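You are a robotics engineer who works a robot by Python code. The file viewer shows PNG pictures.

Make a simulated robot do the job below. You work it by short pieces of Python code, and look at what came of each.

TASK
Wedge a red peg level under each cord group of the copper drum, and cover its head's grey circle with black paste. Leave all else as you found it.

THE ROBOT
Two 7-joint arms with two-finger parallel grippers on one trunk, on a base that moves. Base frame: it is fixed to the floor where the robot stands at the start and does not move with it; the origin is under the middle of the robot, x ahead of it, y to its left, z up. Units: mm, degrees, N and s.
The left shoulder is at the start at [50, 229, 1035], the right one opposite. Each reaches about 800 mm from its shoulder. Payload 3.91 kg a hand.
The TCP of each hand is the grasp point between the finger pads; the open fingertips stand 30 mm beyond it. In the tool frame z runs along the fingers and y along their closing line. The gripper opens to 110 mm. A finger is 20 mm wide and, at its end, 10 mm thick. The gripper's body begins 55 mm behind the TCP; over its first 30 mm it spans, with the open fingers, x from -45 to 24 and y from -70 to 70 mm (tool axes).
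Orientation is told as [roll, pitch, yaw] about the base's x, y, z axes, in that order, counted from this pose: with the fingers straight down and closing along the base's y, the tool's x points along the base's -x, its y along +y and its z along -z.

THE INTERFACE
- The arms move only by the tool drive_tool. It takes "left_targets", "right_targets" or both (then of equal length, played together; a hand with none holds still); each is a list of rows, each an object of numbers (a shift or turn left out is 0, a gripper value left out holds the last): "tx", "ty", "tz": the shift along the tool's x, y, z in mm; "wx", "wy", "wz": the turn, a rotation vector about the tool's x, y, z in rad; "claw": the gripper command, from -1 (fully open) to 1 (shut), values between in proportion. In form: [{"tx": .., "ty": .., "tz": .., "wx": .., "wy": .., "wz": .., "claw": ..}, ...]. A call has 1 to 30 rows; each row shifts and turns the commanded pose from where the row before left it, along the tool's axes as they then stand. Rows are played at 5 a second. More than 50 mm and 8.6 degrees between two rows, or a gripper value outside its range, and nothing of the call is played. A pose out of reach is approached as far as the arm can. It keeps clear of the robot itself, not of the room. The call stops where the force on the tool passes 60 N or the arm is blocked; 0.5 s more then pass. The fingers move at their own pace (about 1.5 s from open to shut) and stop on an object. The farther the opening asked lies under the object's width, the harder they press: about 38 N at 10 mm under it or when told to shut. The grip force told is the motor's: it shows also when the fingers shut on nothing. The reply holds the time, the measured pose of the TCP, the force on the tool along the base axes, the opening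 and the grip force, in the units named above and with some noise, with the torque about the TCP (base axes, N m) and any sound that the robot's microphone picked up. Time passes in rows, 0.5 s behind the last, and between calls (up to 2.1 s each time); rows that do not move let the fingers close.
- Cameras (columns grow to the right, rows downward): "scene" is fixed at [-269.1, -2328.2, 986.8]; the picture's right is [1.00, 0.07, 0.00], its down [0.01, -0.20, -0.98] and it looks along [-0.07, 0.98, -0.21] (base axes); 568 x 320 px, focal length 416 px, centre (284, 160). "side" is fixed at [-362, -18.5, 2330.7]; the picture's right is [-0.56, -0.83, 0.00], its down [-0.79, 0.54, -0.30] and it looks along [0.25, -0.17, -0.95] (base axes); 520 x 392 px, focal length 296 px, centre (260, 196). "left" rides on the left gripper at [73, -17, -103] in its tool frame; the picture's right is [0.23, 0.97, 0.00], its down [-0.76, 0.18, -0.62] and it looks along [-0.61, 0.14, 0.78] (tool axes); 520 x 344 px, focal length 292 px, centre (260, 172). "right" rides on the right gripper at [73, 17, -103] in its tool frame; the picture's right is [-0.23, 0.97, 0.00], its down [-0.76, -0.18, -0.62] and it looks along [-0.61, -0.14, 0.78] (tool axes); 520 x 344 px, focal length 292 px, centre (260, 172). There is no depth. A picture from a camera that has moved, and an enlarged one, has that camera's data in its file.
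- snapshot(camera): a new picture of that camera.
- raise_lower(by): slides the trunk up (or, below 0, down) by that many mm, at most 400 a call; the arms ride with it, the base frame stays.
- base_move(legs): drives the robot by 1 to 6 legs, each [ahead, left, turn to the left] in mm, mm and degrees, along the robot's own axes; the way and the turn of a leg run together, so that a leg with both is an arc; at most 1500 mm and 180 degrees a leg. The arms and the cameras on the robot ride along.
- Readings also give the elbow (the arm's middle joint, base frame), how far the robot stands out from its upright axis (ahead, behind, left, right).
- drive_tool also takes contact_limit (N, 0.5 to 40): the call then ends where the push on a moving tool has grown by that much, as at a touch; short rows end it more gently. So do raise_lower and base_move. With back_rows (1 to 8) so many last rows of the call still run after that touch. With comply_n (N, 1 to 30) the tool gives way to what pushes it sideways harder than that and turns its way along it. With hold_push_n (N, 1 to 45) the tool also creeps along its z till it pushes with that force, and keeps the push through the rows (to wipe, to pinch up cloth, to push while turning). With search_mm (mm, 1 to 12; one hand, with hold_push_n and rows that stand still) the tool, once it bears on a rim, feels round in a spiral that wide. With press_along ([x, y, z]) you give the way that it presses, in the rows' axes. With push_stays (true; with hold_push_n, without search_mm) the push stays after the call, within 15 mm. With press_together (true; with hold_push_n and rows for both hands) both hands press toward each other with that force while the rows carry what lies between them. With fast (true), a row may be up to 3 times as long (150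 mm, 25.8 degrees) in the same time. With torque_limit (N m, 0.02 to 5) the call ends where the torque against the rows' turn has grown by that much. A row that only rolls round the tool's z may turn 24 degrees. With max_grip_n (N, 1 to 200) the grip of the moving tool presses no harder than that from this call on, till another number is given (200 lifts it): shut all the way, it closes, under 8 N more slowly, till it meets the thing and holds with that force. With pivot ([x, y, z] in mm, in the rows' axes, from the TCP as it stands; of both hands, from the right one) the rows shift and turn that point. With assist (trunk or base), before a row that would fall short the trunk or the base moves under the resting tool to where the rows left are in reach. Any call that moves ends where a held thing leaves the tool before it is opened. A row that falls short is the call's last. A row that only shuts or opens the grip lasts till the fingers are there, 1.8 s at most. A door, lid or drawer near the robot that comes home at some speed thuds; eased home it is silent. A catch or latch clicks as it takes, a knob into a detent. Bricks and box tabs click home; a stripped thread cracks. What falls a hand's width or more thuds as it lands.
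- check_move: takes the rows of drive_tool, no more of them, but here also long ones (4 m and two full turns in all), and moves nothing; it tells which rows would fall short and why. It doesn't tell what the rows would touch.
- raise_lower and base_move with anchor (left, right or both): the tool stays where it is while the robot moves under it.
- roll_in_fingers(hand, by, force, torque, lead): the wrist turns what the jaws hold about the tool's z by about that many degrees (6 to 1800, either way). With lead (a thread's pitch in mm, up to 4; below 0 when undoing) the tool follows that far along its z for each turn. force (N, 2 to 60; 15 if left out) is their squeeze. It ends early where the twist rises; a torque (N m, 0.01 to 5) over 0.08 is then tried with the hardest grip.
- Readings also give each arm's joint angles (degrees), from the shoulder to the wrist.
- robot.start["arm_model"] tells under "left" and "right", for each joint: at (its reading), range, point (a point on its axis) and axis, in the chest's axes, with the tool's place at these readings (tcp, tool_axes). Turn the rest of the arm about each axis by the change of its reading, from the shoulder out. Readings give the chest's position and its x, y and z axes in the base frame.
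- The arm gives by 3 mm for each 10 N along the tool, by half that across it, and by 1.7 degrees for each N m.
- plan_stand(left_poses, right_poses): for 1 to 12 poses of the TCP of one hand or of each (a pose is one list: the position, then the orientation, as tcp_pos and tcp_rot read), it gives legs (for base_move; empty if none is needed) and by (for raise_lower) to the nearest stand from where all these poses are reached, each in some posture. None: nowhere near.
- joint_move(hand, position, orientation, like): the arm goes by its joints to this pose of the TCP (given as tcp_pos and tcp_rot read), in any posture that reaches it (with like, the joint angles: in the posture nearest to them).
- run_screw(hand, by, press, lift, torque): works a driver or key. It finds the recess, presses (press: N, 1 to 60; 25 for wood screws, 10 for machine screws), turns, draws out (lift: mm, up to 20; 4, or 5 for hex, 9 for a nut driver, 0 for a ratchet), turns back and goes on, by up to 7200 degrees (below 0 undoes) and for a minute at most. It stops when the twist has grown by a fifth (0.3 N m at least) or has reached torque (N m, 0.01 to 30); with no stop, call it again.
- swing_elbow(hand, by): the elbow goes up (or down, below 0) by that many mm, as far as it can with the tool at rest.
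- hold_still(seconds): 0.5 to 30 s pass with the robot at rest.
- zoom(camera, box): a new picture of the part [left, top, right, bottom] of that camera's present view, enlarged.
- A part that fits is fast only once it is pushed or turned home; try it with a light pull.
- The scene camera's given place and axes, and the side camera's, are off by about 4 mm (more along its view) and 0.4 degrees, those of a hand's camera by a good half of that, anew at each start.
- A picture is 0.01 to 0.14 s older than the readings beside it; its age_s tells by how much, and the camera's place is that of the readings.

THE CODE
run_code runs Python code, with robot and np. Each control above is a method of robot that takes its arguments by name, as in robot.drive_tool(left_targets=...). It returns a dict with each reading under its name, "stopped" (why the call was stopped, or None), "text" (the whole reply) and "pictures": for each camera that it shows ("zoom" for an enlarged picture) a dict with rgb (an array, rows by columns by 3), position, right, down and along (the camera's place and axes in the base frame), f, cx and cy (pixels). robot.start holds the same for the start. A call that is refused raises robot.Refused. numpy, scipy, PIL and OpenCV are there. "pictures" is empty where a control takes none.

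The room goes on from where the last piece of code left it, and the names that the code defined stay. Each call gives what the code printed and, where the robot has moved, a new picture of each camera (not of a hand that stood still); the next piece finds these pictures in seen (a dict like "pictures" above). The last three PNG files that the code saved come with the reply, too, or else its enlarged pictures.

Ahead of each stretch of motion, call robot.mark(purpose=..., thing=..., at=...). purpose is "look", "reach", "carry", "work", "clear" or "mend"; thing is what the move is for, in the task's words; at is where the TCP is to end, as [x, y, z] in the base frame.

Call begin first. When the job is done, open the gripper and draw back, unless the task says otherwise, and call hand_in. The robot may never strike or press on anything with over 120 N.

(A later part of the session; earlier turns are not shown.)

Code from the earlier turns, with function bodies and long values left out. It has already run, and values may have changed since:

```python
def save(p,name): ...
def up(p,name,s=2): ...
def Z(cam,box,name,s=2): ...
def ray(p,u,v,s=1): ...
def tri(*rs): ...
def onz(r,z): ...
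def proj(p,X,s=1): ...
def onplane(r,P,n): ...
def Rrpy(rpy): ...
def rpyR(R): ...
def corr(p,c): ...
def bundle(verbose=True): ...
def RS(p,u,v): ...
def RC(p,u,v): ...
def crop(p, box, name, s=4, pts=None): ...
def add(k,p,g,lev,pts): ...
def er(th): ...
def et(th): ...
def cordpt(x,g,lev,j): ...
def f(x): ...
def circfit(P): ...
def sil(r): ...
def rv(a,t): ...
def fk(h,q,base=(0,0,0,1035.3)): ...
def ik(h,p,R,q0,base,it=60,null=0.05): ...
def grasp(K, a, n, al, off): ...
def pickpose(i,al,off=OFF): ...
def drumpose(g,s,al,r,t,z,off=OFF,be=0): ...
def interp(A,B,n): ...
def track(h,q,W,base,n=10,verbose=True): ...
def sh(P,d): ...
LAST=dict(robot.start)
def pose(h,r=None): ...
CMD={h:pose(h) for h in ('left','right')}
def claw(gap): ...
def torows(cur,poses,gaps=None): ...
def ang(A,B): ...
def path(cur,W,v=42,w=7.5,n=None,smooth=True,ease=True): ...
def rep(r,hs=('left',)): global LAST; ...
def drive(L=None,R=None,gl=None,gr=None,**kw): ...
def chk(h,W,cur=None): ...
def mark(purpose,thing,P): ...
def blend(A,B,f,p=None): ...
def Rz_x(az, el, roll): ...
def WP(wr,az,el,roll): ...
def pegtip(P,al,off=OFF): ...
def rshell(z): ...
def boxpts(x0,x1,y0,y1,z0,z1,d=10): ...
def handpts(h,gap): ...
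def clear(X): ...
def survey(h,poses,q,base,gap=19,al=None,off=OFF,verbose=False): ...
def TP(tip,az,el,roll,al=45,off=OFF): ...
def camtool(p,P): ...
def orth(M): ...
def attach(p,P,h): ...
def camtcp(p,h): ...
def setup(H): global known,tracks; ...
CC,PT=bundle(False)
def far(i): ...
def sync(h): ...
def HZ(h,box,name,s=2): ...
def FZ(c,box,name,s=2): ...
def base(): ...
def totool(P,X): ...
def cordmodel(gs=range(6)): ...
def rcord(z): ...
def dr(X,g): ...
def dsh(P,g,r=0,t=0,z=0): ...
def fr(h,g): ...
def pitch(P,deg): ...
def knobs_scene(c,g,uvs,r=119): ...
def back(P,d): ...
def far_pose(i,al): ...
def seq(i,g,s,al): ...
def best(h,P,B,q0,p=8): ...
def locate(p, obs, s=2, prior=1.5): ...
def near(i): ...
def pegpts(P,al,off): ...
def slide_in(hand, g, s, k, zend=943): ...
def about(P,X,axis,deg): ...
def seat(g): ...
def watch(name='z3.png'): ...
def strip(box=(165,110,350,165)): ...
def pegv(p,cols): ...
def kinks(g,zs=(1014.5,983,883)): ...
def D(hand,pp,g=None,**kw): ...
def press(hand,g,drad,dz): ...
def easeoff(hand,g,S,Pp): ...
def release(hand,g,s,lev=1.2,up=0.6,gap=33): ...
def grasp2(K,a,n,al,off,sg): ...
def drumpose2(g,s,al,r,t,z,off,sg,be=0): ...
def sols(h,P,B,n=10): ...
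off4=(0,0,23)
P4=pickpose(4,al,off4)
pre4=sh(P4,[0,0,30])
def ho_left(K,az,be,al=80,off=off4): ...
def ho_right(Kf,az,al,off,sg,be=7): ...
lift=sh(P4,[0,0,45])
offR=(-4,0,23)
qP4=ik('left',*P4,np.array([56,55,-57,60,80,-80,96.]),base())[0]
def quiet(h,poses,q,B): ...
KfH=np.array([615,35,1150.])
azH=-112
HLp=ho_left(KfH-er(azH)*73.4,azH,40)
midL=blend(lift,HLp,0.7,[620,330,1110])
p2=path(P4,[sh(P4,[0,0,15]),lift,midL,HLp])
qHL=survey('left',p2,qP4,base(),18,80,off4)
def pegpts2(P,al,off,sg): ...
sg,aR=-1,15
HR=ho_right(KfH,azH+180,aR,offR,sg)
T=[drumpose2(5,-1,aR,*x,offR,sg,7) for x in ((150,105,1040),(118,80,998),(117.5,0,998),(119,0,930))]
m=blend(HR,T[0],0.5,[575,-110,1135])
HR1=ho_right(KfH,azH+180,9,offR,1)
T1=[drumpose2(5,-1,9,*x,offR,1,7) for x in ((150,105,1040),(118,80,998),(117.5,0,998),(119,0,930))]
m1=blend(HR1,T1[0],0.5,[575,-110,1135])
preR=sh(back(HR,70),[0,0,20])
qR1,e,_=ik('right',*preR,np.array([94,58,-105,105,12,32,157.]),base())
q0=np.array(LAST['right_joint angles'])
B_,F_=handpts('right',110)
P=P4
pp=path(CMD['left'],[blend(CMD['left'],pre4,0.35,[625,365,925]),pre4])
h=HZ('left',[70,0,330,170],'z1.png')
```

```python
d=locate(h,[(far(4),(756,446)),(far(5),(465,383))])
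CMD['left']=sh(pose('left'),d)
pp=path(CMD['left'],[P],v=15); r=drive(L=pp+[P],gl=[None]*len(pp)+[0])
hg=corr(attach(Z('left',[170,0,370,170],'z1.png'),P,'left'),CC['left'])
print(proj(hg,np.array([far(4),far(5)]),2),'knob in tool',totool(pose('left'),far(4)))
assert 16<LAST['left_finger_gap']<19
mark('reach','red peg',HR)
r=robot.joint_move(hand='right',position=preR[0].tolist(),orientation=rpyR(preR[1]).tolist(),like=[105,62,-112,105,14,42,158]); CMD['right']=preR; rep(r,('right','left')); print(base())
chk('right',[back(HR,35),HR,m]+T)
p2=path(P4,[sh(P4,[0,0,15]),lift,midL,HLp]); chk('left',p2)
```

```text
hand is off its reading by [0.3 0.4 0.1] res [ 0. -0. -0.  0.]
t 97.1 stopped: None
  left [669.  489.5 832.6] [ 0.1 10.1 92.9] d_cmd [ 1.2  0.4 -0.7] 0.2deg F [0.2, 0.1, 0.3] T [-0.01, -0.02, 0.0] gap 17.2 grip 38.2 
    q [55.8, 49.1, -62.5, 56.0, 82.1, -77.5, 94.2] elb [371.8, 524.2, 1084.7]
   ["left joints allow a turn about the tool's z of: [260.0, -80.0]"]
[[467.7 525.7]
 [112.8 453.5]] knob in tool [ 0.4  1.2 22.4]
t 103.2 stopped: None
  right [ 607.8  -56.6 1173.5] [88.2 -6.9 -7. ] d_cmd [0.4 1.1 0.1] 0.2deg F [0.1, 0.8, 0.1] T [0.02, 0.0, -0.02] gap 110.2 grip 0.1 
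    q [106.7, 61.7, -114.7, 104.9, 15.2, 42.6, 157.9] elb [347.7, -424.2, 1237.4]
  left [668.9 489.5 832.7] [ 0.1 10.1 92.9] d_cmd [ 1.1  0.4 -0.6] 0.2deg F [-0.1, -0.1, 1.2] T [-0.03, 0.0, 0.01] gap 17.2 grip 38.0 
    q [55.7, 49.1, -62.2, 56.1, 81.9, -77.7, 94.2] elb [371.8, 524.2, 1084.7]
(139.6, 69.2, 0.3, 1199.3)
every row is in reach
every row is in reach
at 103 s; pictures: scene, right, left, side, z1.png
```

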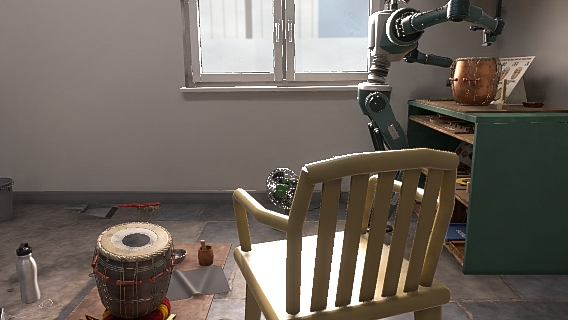

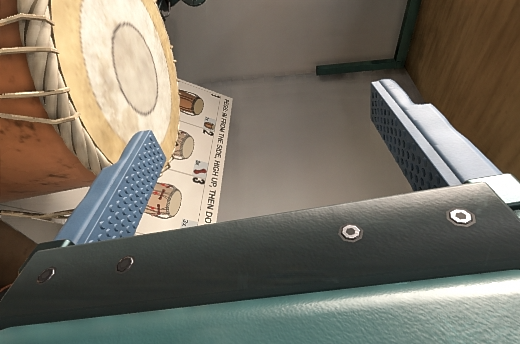

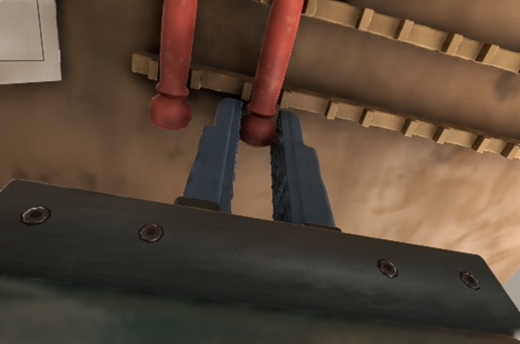

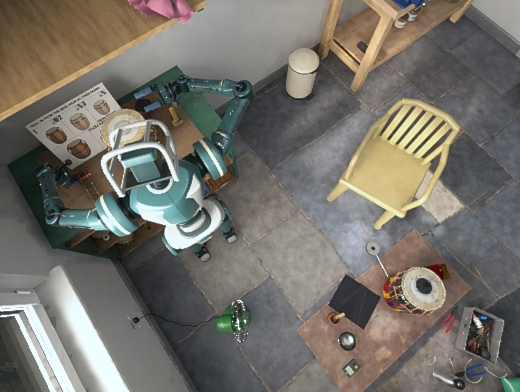

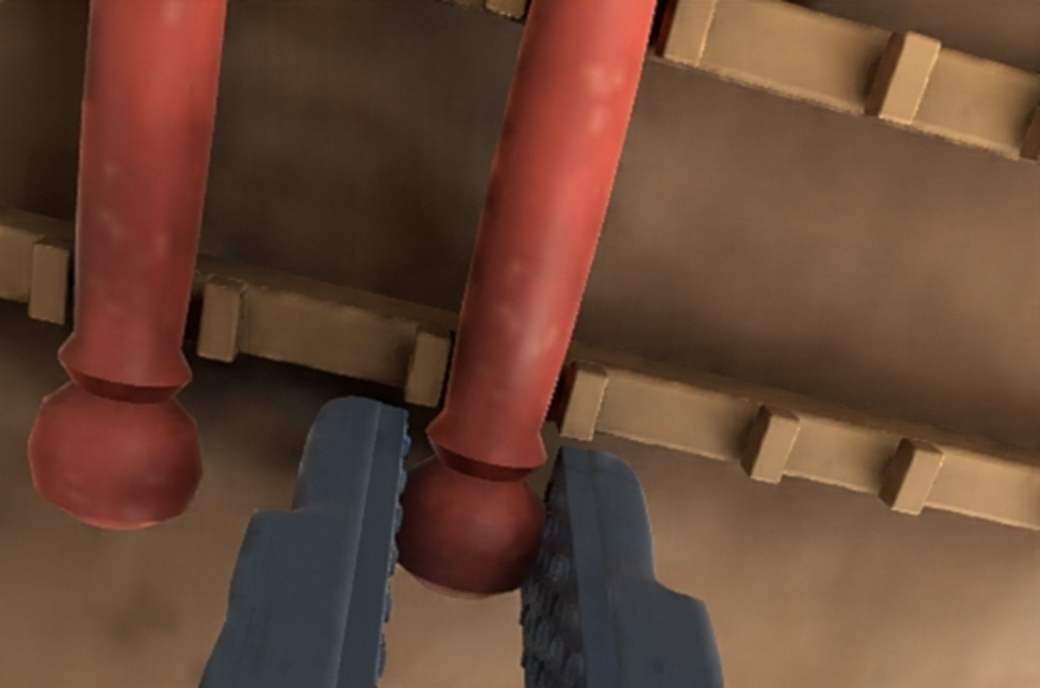

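```python
r_shelf=corr(attach(seen['right'],pose('right'),'right'),CC['right'])
mark('carry','red peg',HLp)
pr=path(CMD['right'],[back(HR,32)],n=6); pr=[CMD['right']]*(len(p2)-6)+pr
r=drive(L=p2,R=pr,gr=[None]*(len(p2)-7)+[33])
hr=HZ('right',[160,30,360,190],'z1.png'); c=FZ('scene',[455,22,505,55],'z2.png'); s_=FZ('side',[95,80,155,130],'z3.png')
K=pegpts(pose('left'),80,off4); print(K,proj(hr,K,2),proj(c,K,2),proj(s_,K,2))
Pn=pose('right'); g_=LAST['right_finger_gap']/2+0.6; tips=np.array([[10,g_,30],[-10,g_,30],[10,-g_,30],[-10,-g_,30]])@Pn[1].T+Pn[0]; print(proj(hr,tips,2),proj(c,tips,2),proj(s_,tips,2))
```

```text
t 106.6 stopped: None
  left [ 632.4  110.6 1168.7] [-40.5   8.   61.9] d_cmd [ 1.9 -1.6  1.3] 0.5deg F [0.4, 0.9, 0.3] T [0.02, -0.01, 0.02] gap 17.2 grip 38.3 
    q [81.8, 31.0, -58.5, 111.4, 67.3, -85.4, 138.3] elb [465.1, 445.5, 1169.6]
  right [ 612.1  -21.4 1152. ] [88.2 -6.7 -7. ] d_cmd [-0.  -1.4 -0.2] 0.1deg F [0.5, -0.1, -0.5] T [0.0, 0.02, 0.01] gap 33.6 grip 0.1 
    q [101.5, 56.6, -112.1, 104.9, 18.2, 37.6, 153.1] elb [372.7, -410.8, 1228.0]
   ["left joints allow a turn about the tool's z of: [310.0, -50.0]", "right joints allow a turn about the tool's z of: [40.0, -360.0]"]
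[[ 644.4  101.4 1151.4]
 [ 617.4   33.2 1151.8]] [[546.2 228.7]
 [528.2 302.7]] [[573.1 336. ]
 [569.6 317. ]] [[344.  552.3]
 [594.9 502.3]]
[[647.7 298.9]
 [674.6 447.8]
 [353.1 361.9]
 [401.7 501.4]] [[557.6 252.1]
 [637.1 241.8]
 [562.3 384.2]
 [641.6 374.2]] [[664.4 466.1]
 [637.3 409.3]
 [710.  521.4]
 [683.4 465.9]]
at 107 s; pictures: scene, right, left, side, z1.png, z2.png, z3.png
```

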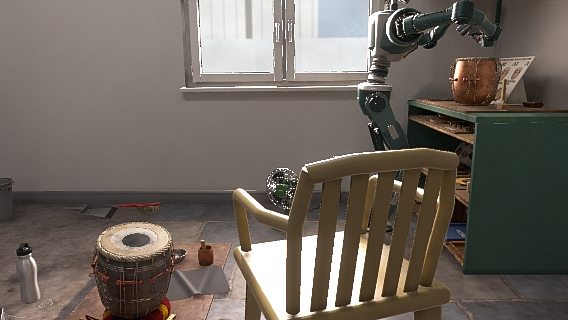

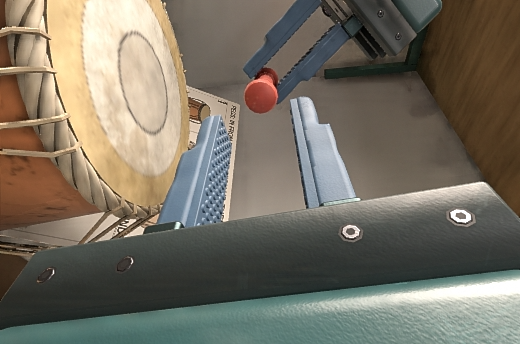

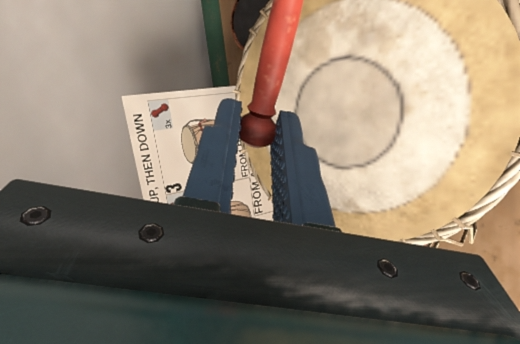

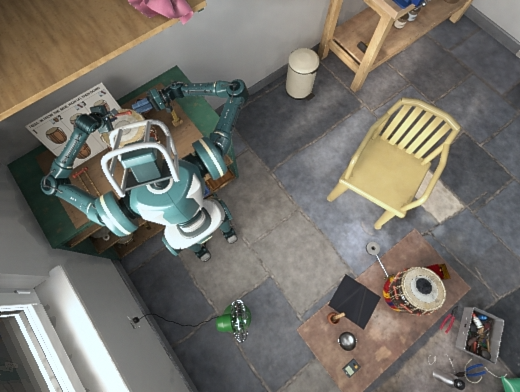

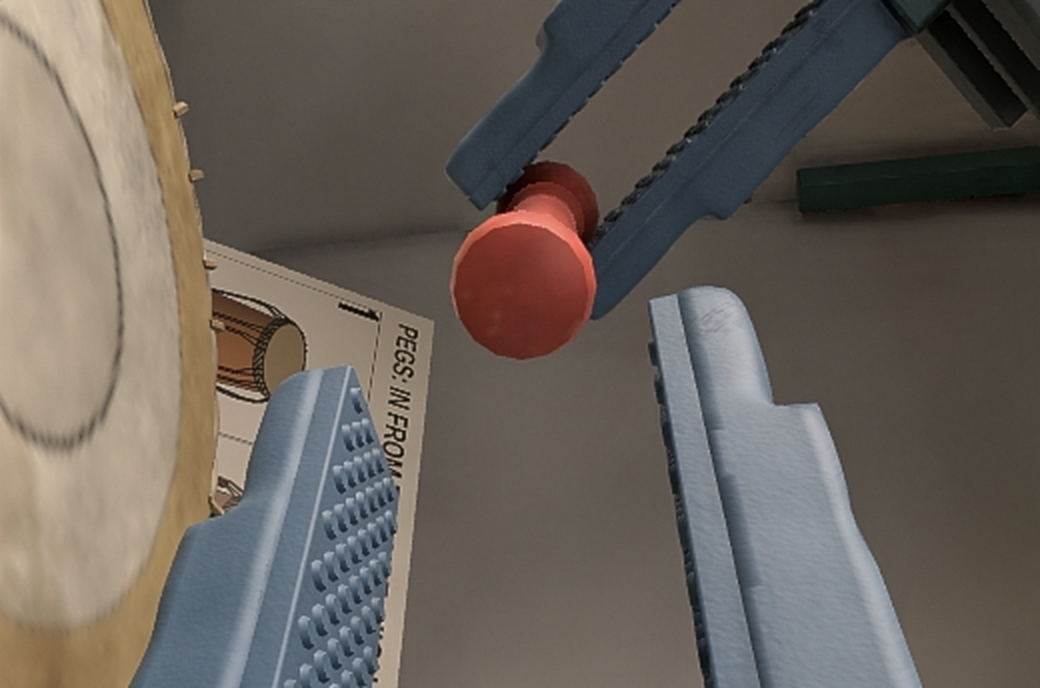

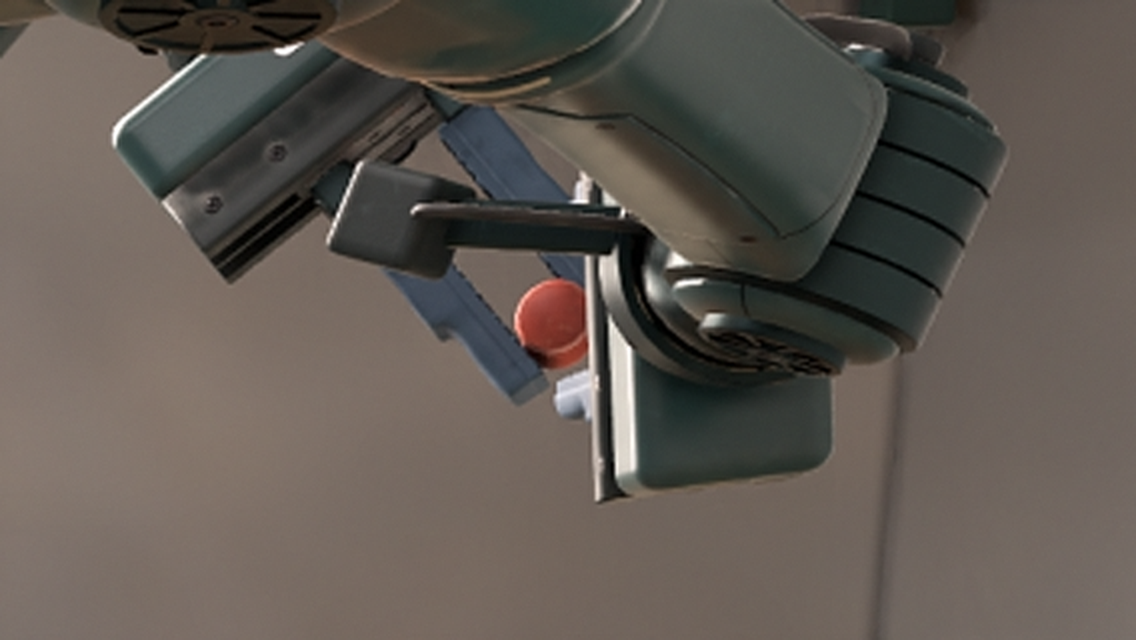

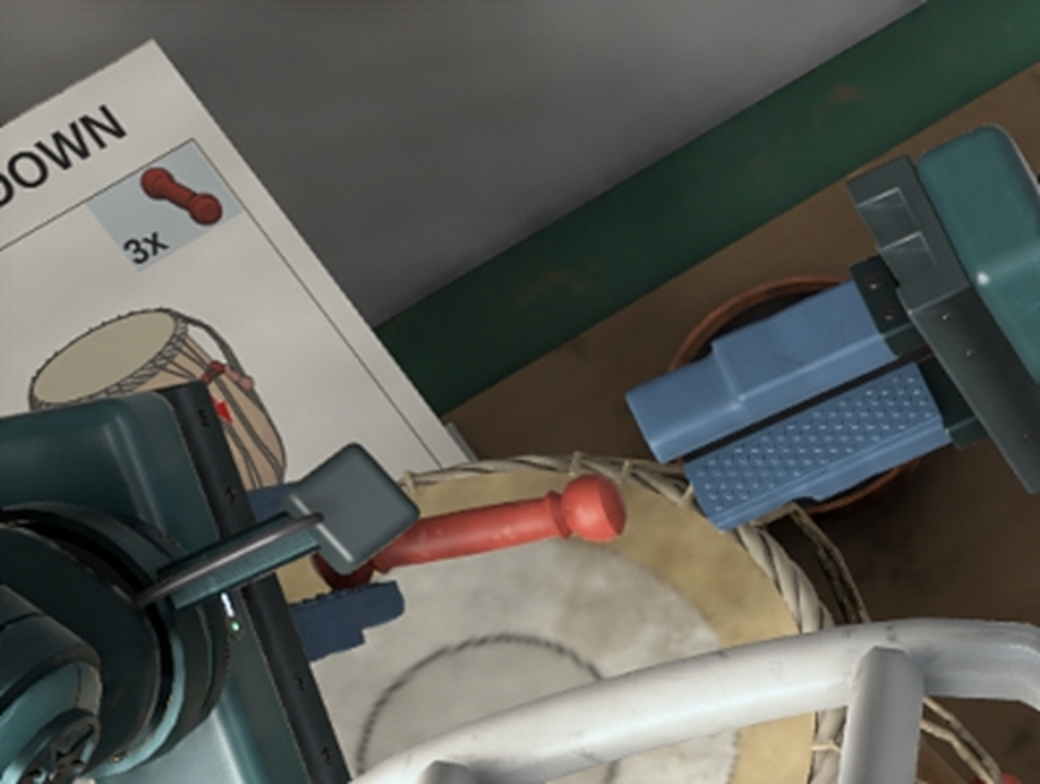

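```python
Kf=tri(ray(hr,524,285,2),ray(s_,594.7,511,2)); print(Kf)
Kh=onplane(ray(hr,547,212,2),Kf[0]+er(68)*73.4,er(68)); a=(Kh-Kf[0])/np.linalg.norm(Kh-Kf[0]); print(np.degrees(np.arctan2(a[1],a[0])),np.degrees(np.arcsin(a[2])))
sync('right'); HR=ho_right(Kf[0],np.degrees(np.arctan2(a[1],a[0])),aR,offR,sg)
mark('reach','red peg',HR)
pp=path(CMD['right'],[HR],v=15); r=drive(R=pp+[HR],gr=[None]*len(pp)+[0]); rep(r,('left',))
hr=HZ('right',[160,30,360,190],'z1.png'); s_=FZ('side',[95,80,155,130],'z3.png')
K=pegpts2(pose('right'),aR,offR,sg); print(proj(hr,K,2),proj(s_,K,2))
```

```text
(array([ 615.4,   34.6, 1151.4]), [0.1316049992352345, 0.1316049992354324])
68.78908388085136 0.29671806391150396
t 108.4 stopped: None
  right [ 615.9   12.2 1153.8] [88.1 -6.6 -5.9] d_cmd [-0.9  0.9  1.2] 0.3deg F [-0.1, -0.1, -0.1] T [-0.01, 0.01, 0.01] gap 17.2 grip 37.7 
    q [100.0, 51.3, -110.2, 103.4, 19.8, 34.9, 152.4] elb [396.3, -387.7, 1227.9]
   ["right joints allow a turn about the tool's z of: [40.0, -360.0]"]
t 108.4 stopped: None
  left [ 631.5  113.2 1167.9] [-40.6   8.   61.7] d_cmd [1.  1.  0.5] 0.4deg F [-0.1, -0.5, 0.1] T [-0.06, -0.04, -0.04] gap 17.2 grip 38.1 
    q [81.8, 31.1, -58.4, 111.5, 67.3, -85.3, 138.3] elb [466.7, 448.3, 1171.0]
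   ["right joints allow a turn about the tool's z of: [40.0, -360.0]"]
[[509.6 406.1]
 [538.9 293.3]] [[591.6 512. ]
 [340.  563.7]]
at 108 s; pictures: scene, right, side, z1.png, z3.png
```

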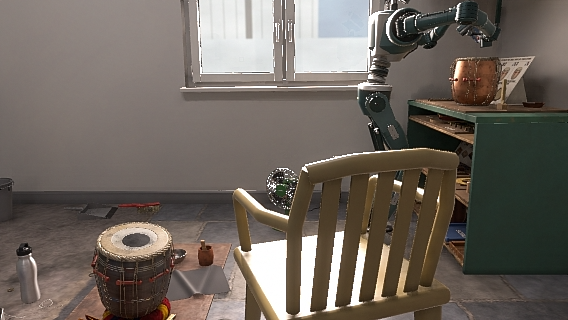

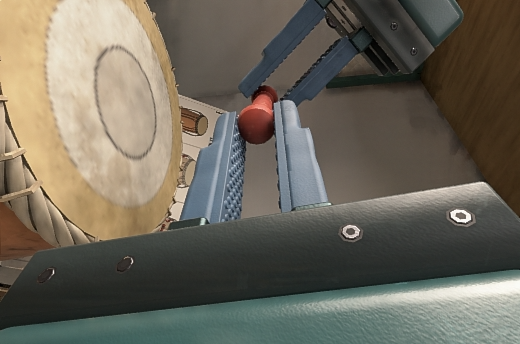

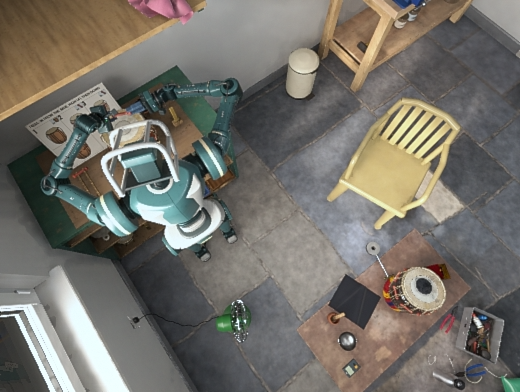

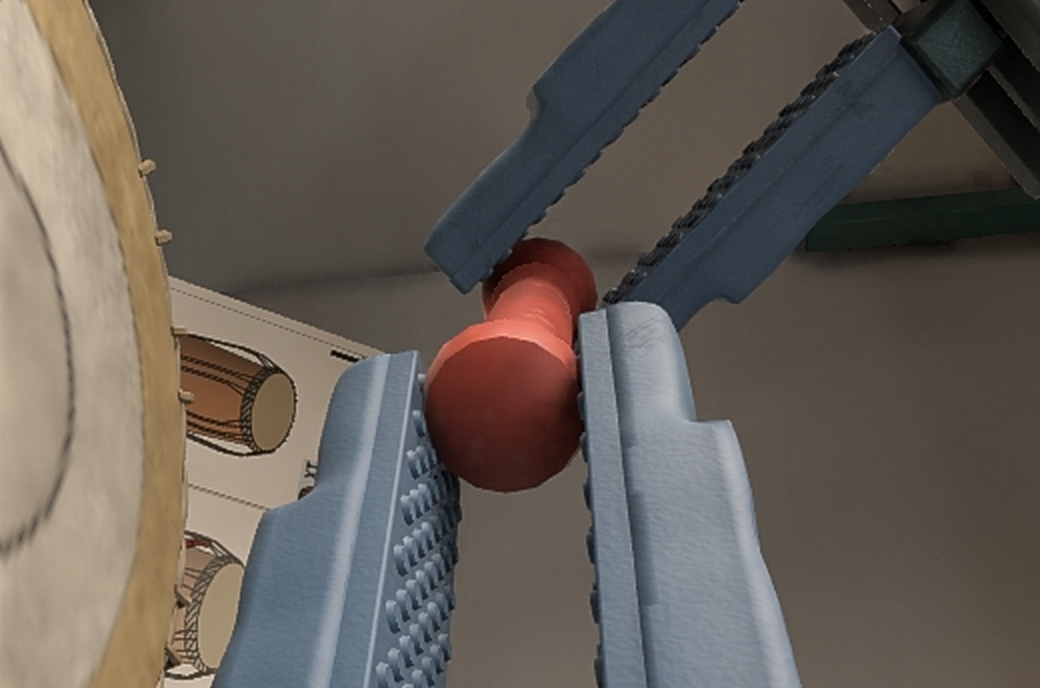

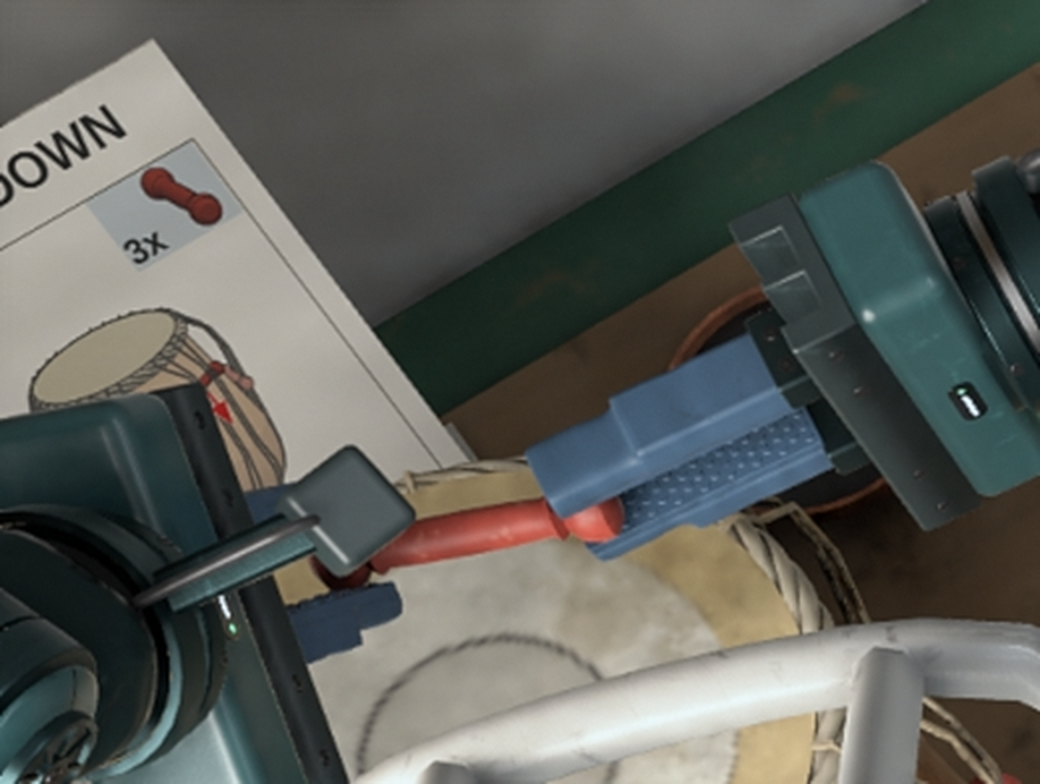

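```python
P5=pickpose(5,80,off4); pre5=sh(P5,[0,0,30])
pl=[CMD['left']]*2+path(CMD['left'],[back(CMD['left'],22),blend(pre5,HLp,0.7,[635,330,1120]),pre5])
m=blend(HR,T[0],0.45,[585,-115,1125])
pr=path(CMD['right'],[m]+T[:2],v=26)
pr=[CMD['right']]*4+pr
survey('left',pl,LAST['left_joint angles'],base(),33); survey('right',pr,LAST['right_joint angles'],base(),18,aR*sg,(offR[0]*sg,0,offR[2]))
a_=chk('left',pl+[P5]); b_=chk('right',pr+T[2:])
if 'every row' in a_['text'] and 'every row' in b_['text']:
    mark('carry','red peg',T[1])
    r=drive(L=pl,R=pr,gl=33)
    hr=HZ('right',[130,0,390,190],'z1.png'); c=FZ('scene',[460,52,510,87],'z2.png'); s_=FZ('side',[120,95,180,145],'z3.png')
    K=pegpts2(pose('right'),aR,offR,sg); print([dr(k,5) for k in K],proj(hr,K,2),proj(c,K,2),proj(s_,K,2))
    crop(hr,(0,0,1040,688),'z1.png',2,proj(hr,np.r_[kinks(5),kinks(4)],2))
```

```text
n 17 ikerr 0 near: [('fing-rack', 11, 16)] 
  qmin [ 65.  31. -67.  41.  67. -88.  88.] qmax [ 84.  63. -53. 114.  88. -81. 139.]
n 16 ikerr 0 near: [('fing-cord', 27, 15), ('peg-shell', 12, 15), ('peg-cord', 18, 15)] 
  qmin [  61.   52. -120.  104.   17.   20.   58.] qmax [107.  80. -97. 124.  89.  35. 151.]
every row is in reach
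every row is in reach
t 112.5 stopped: None
  left [710.9 490.6 863.4] [-0.3 10.1 92.4] d_cmd [ 1.2 -0.5 -0. ] 0.4deg F [0.4, -0.2, 0.6] T [0.0, -0.02, 0.01] gap 33.2 grip 0.1 
    q [63.4, 40.8, -60.8, 41.1, 79.0, -82.3, 87.6] elb [411.2, 487.9, 1096.6]
  right [590.8 -74.9 999.8] [ 88.1  -6.9 -42. ] d_cmd [0.4 2.1 0.6] 0.2deg F [0.0, 0.2, 0.6] T [0.0, 0.01, -0.03] gap 17.2 grip 38.1 
    q [59.5, 68.2, -95.5, 120.3, 89.9, 23.1, 56.9] elb [303.6, -436.5, 1130.9]
   ["left joints allow a turn about the tool's z of: [260.0, -80.0]", "right joints allow a turn about the tool's z of: [110.0, -230.0]"]
[array([ 116.4, -115.2,  998.6]), array([116.2, -41.8, 998.5])] [[511.2 450.7]
 [535.9 355.7]] [[496.8 290. ]
 [662.5 290.4]] [[660.8 432.5]
 [463.9 358. ]]
at 113 s; pictures: scene, right, left, side, z2.png, z3.png, z1.png
```

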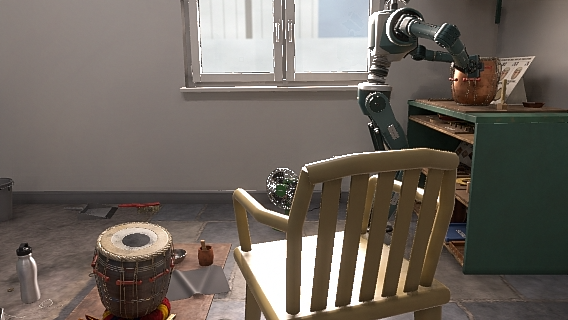

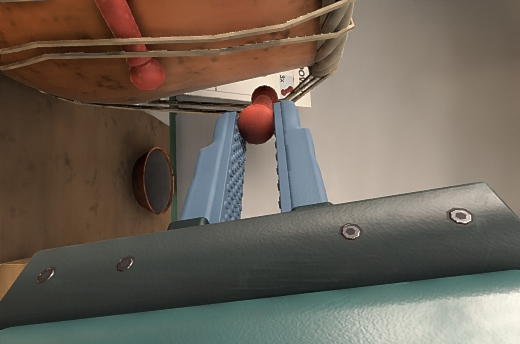

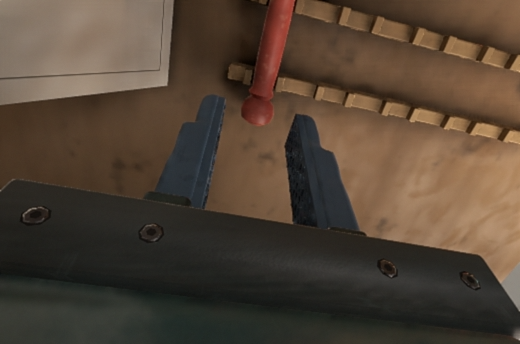

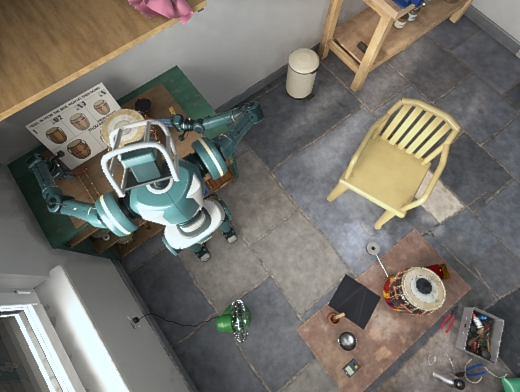

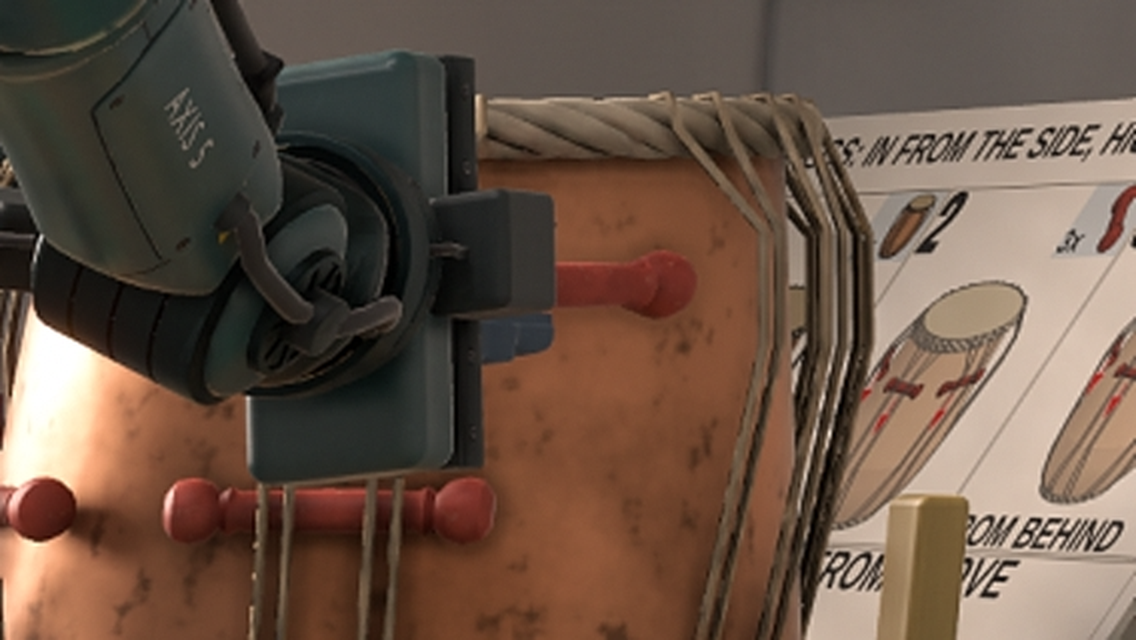

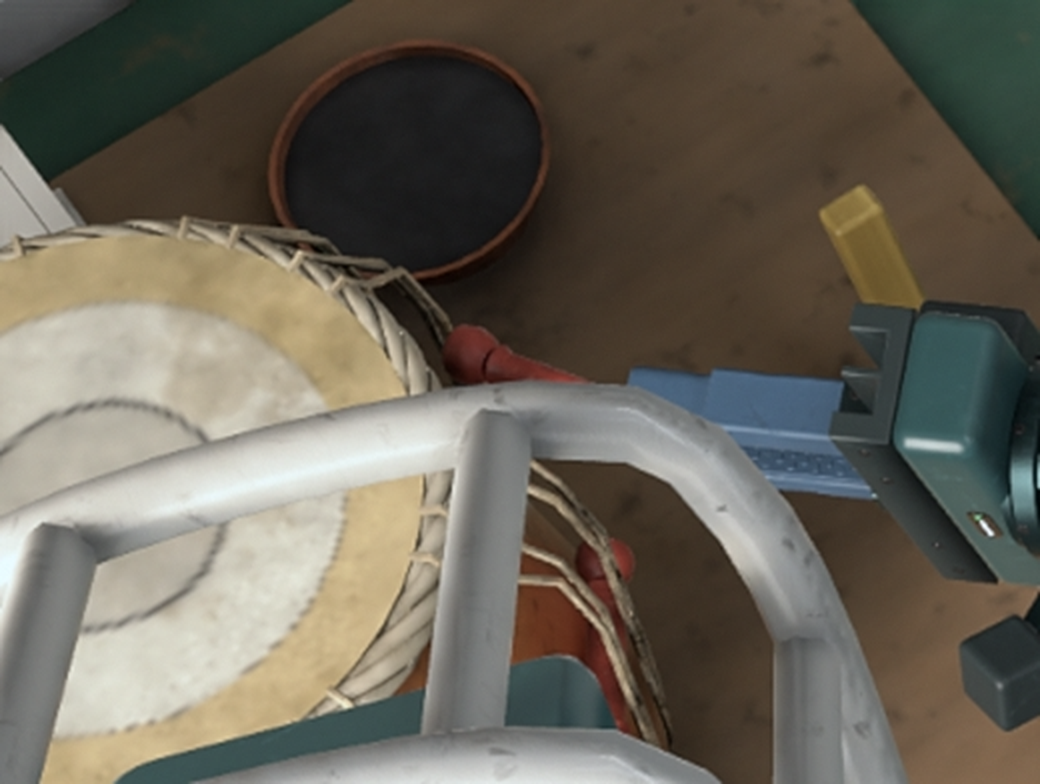

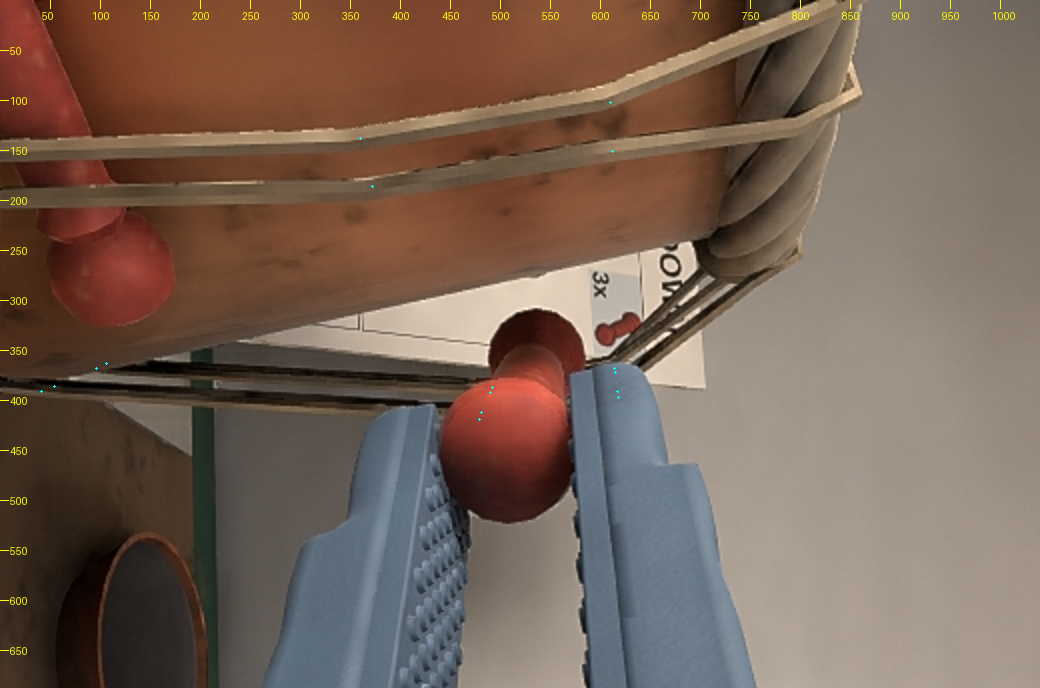

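```python
Kf=tri(ray(c,663,283,2),ray(s_,470,353,2)); k=dr(Kf[0],5); print(k,Kf[1])
assert abs(k[0]-117.5)<2.5
r=slide_in('right',5,-1,k,zend=944)
hr=HZ('right',[100,0,460,220],'z1.png'); c=FZ('scene',[465,62,515,97],'z2.png'); h=HZ('left',[70,0,330,170],'z3.png')
K=pegpts2(pose('right'),aR,offR,sg); print([dr(k,5) for k in K],proj(c,K,2),proj(h,far(5),2))
crop(hr,(0,0,1040,688),'z1.png',2,proj(hr,np.r_[kinks(5),kinks(4)],2))
```

```text
[ 117.7  -44.1 1000.7] [0.03485791509510339, 0.034857915095019204]
t 118.3 stopped: None
  right [659.4 -33.9 940.6] [ 88.2  -7.1 -41.9] d_cmd [ 0.4  0.3 -1.9] 0.5deg F [-0.5, 0.6, -0.3] T [-0.01, 0.0, 0.07] gap 17.2 grip 38.1 
    q [58.3, 50.6, -96.4, 99.4, 82.9, 25.4, 65.1] elb [370.5, -385.3, 1085.9]
   ["right joints allow a turn about the tool's z of: [100.0, -360.0]"]
  F r,t,z [-0.8 -0.1 -0.3]  T r,t,z [-0.01, -0.01, 0.07]
[array([118.9, -35.3, 939.4]), array([118.5,  38.1, 939.5])] [[573.2 316.8]
 [732.4 313.2]] [[751.9 449.4]]
at 118 s; pictures: scene, right, side, z2.png, z3.png, z1.png
```

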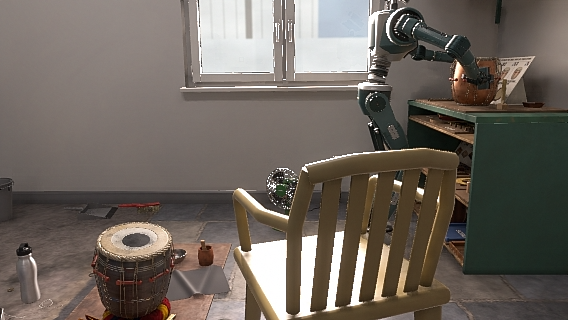

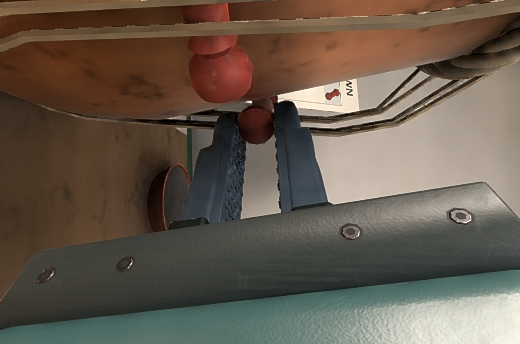

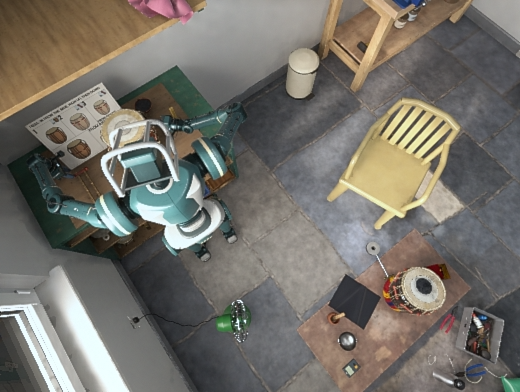

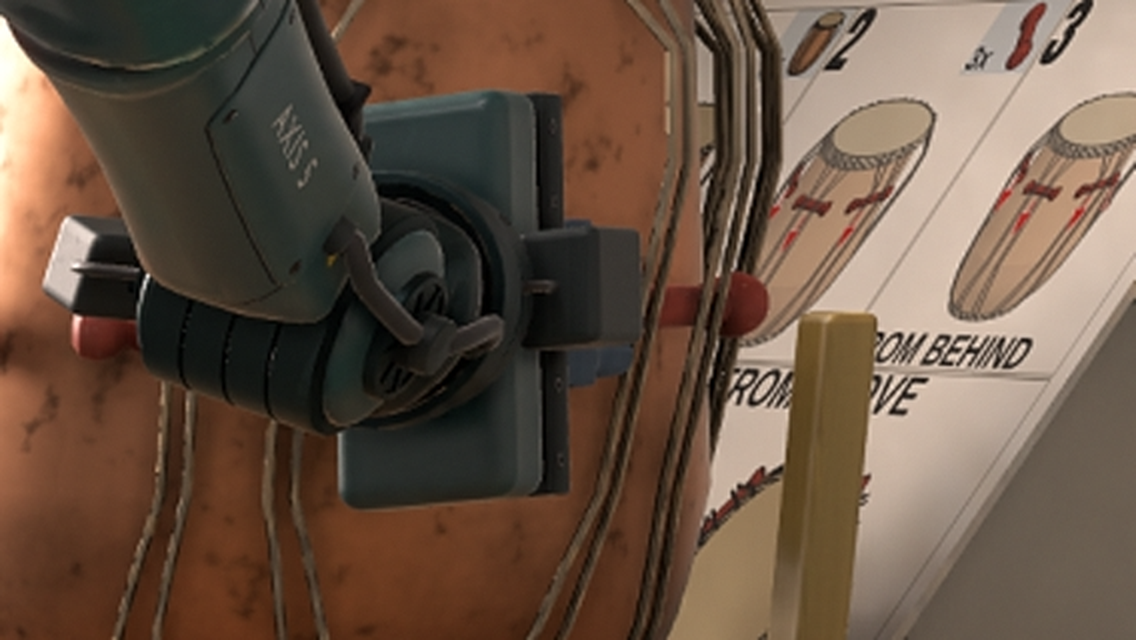

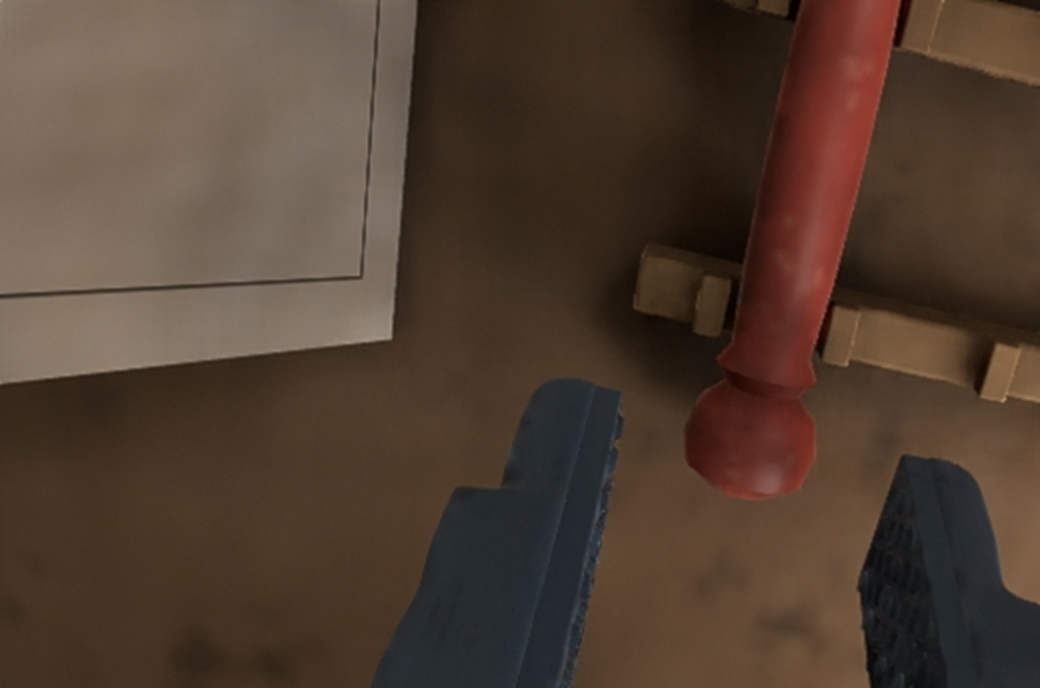

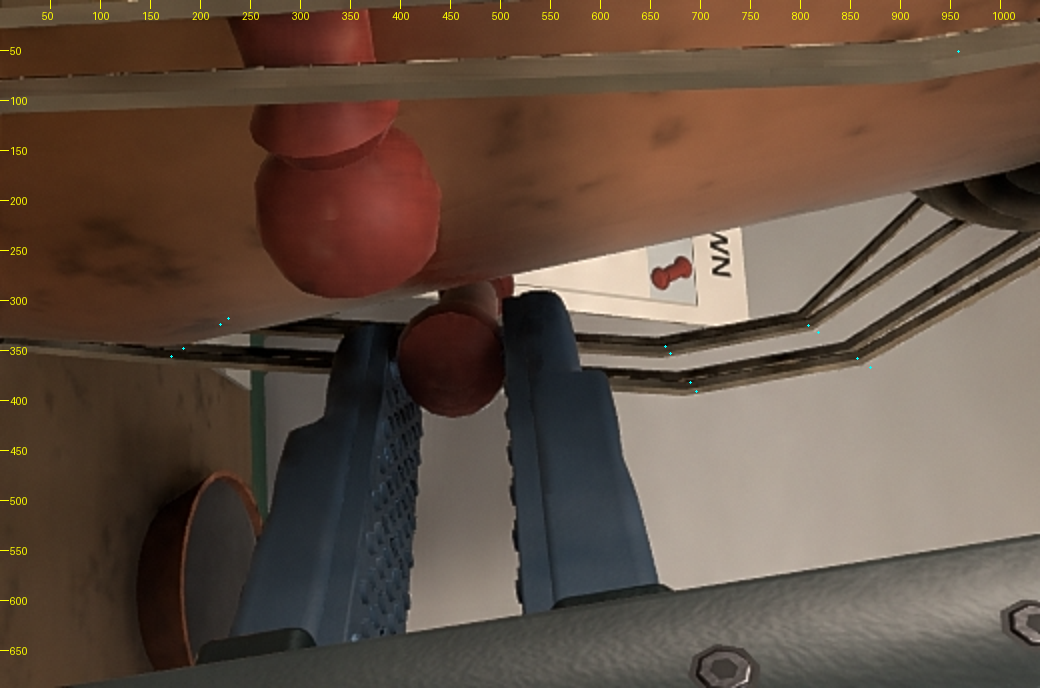

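```python
def press(hand,g,drad,dz,dt=0,deep=12.5):
    A=CMD[hand]; S=dsh(A,g,drad,dt,-dz); Pp=pitch(dsh(S,g,0.1,0,-deep),4.2)
    mark('work','red peg',S)
    r=D(hand,path(A,[S],n=2,ease=False)+path(S,[Pp],n=4,ease=False)+[Pp]*2); fr(hand,g)
    return S,Pp
dL=locate(h,[(far(5),(750,443))]); CL=sh(pose('left'),dL)
S,Pp=press('right',5,0.4,7.3,-1)
hr=HZ('right',[100,0,460,220],'z1.png'); print([dr(k,5) for k in pegpts2(pose('right'),aR,offR,sg)])
if LAST['right_wrist_force'][2]>14:
    easeoff('right',5,S,Pp)
c=FZ('scene',[465,62,515,97],'z2.png')
hr=HZ('right',[100,0,460,220],'z3.png'); K=pegpts2(pose('right'),aR,offR,sg); print([dr(k,5) for k in K],proj(c,K,2))
```

```text
hand is off its reading by [-0.5  0.7  0.3] res [0. 0.]
t 120.0 stopped: None
  right [658.3 -32.5 935.1] [ 86.8  -7.4 -41.7] d_cmd [-0.2  2.7 12.4] 2.9deg F [-2.6, -2.6, 16.9] T [0.58, -0.59, 0.14] gap 17.4 grip 37.9 
    q [57.9, 50.1, -96.2, 98.5, 82.7, 24.3, 64.9] elb [371.4, -382.6, 1084.2]
   ["right joints allow a turn about the tool's z of: [110.0, -360.0]"]
  F r,t,z [ 0.8 -3.6 16.9]  T r,t,z [0.81, 0.17, 0.14]
[array([117.2, -35.5, 933.3]), array([116.8,  37.9, 931.8])]
t 121.1 stopped: None
  right [658.5 -32.6 935.4] [ 87.3  -7.  -41.6] d_cmd [0.1 2.5 2.4] 0.8deg F [-1.6, -0.9, 2.3] T [0.11, -0.18, 0.11] gap 17.1 grip 38.2 
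    q [58.9, 50.1, -97.7, 98.5, 82.6, 25.5, 65.7] elb [372.8, -381.2, 1087.5]
   ["right joints allow a turn about the tool's z of: [100.0, -360.0]"]
  F r,t,z [-0.1 -1.8  2.3]  T r,t,z [0.21, -0.0, 0.11]
[array([117.3, -35.4, 933.8]), array([116.7,  38. , 932.8])] [[565.8 336.2]
 [723.7 336.3]]
at 121 s; pictures: scene, right, side, z1.png, z2.png, z3.png
```

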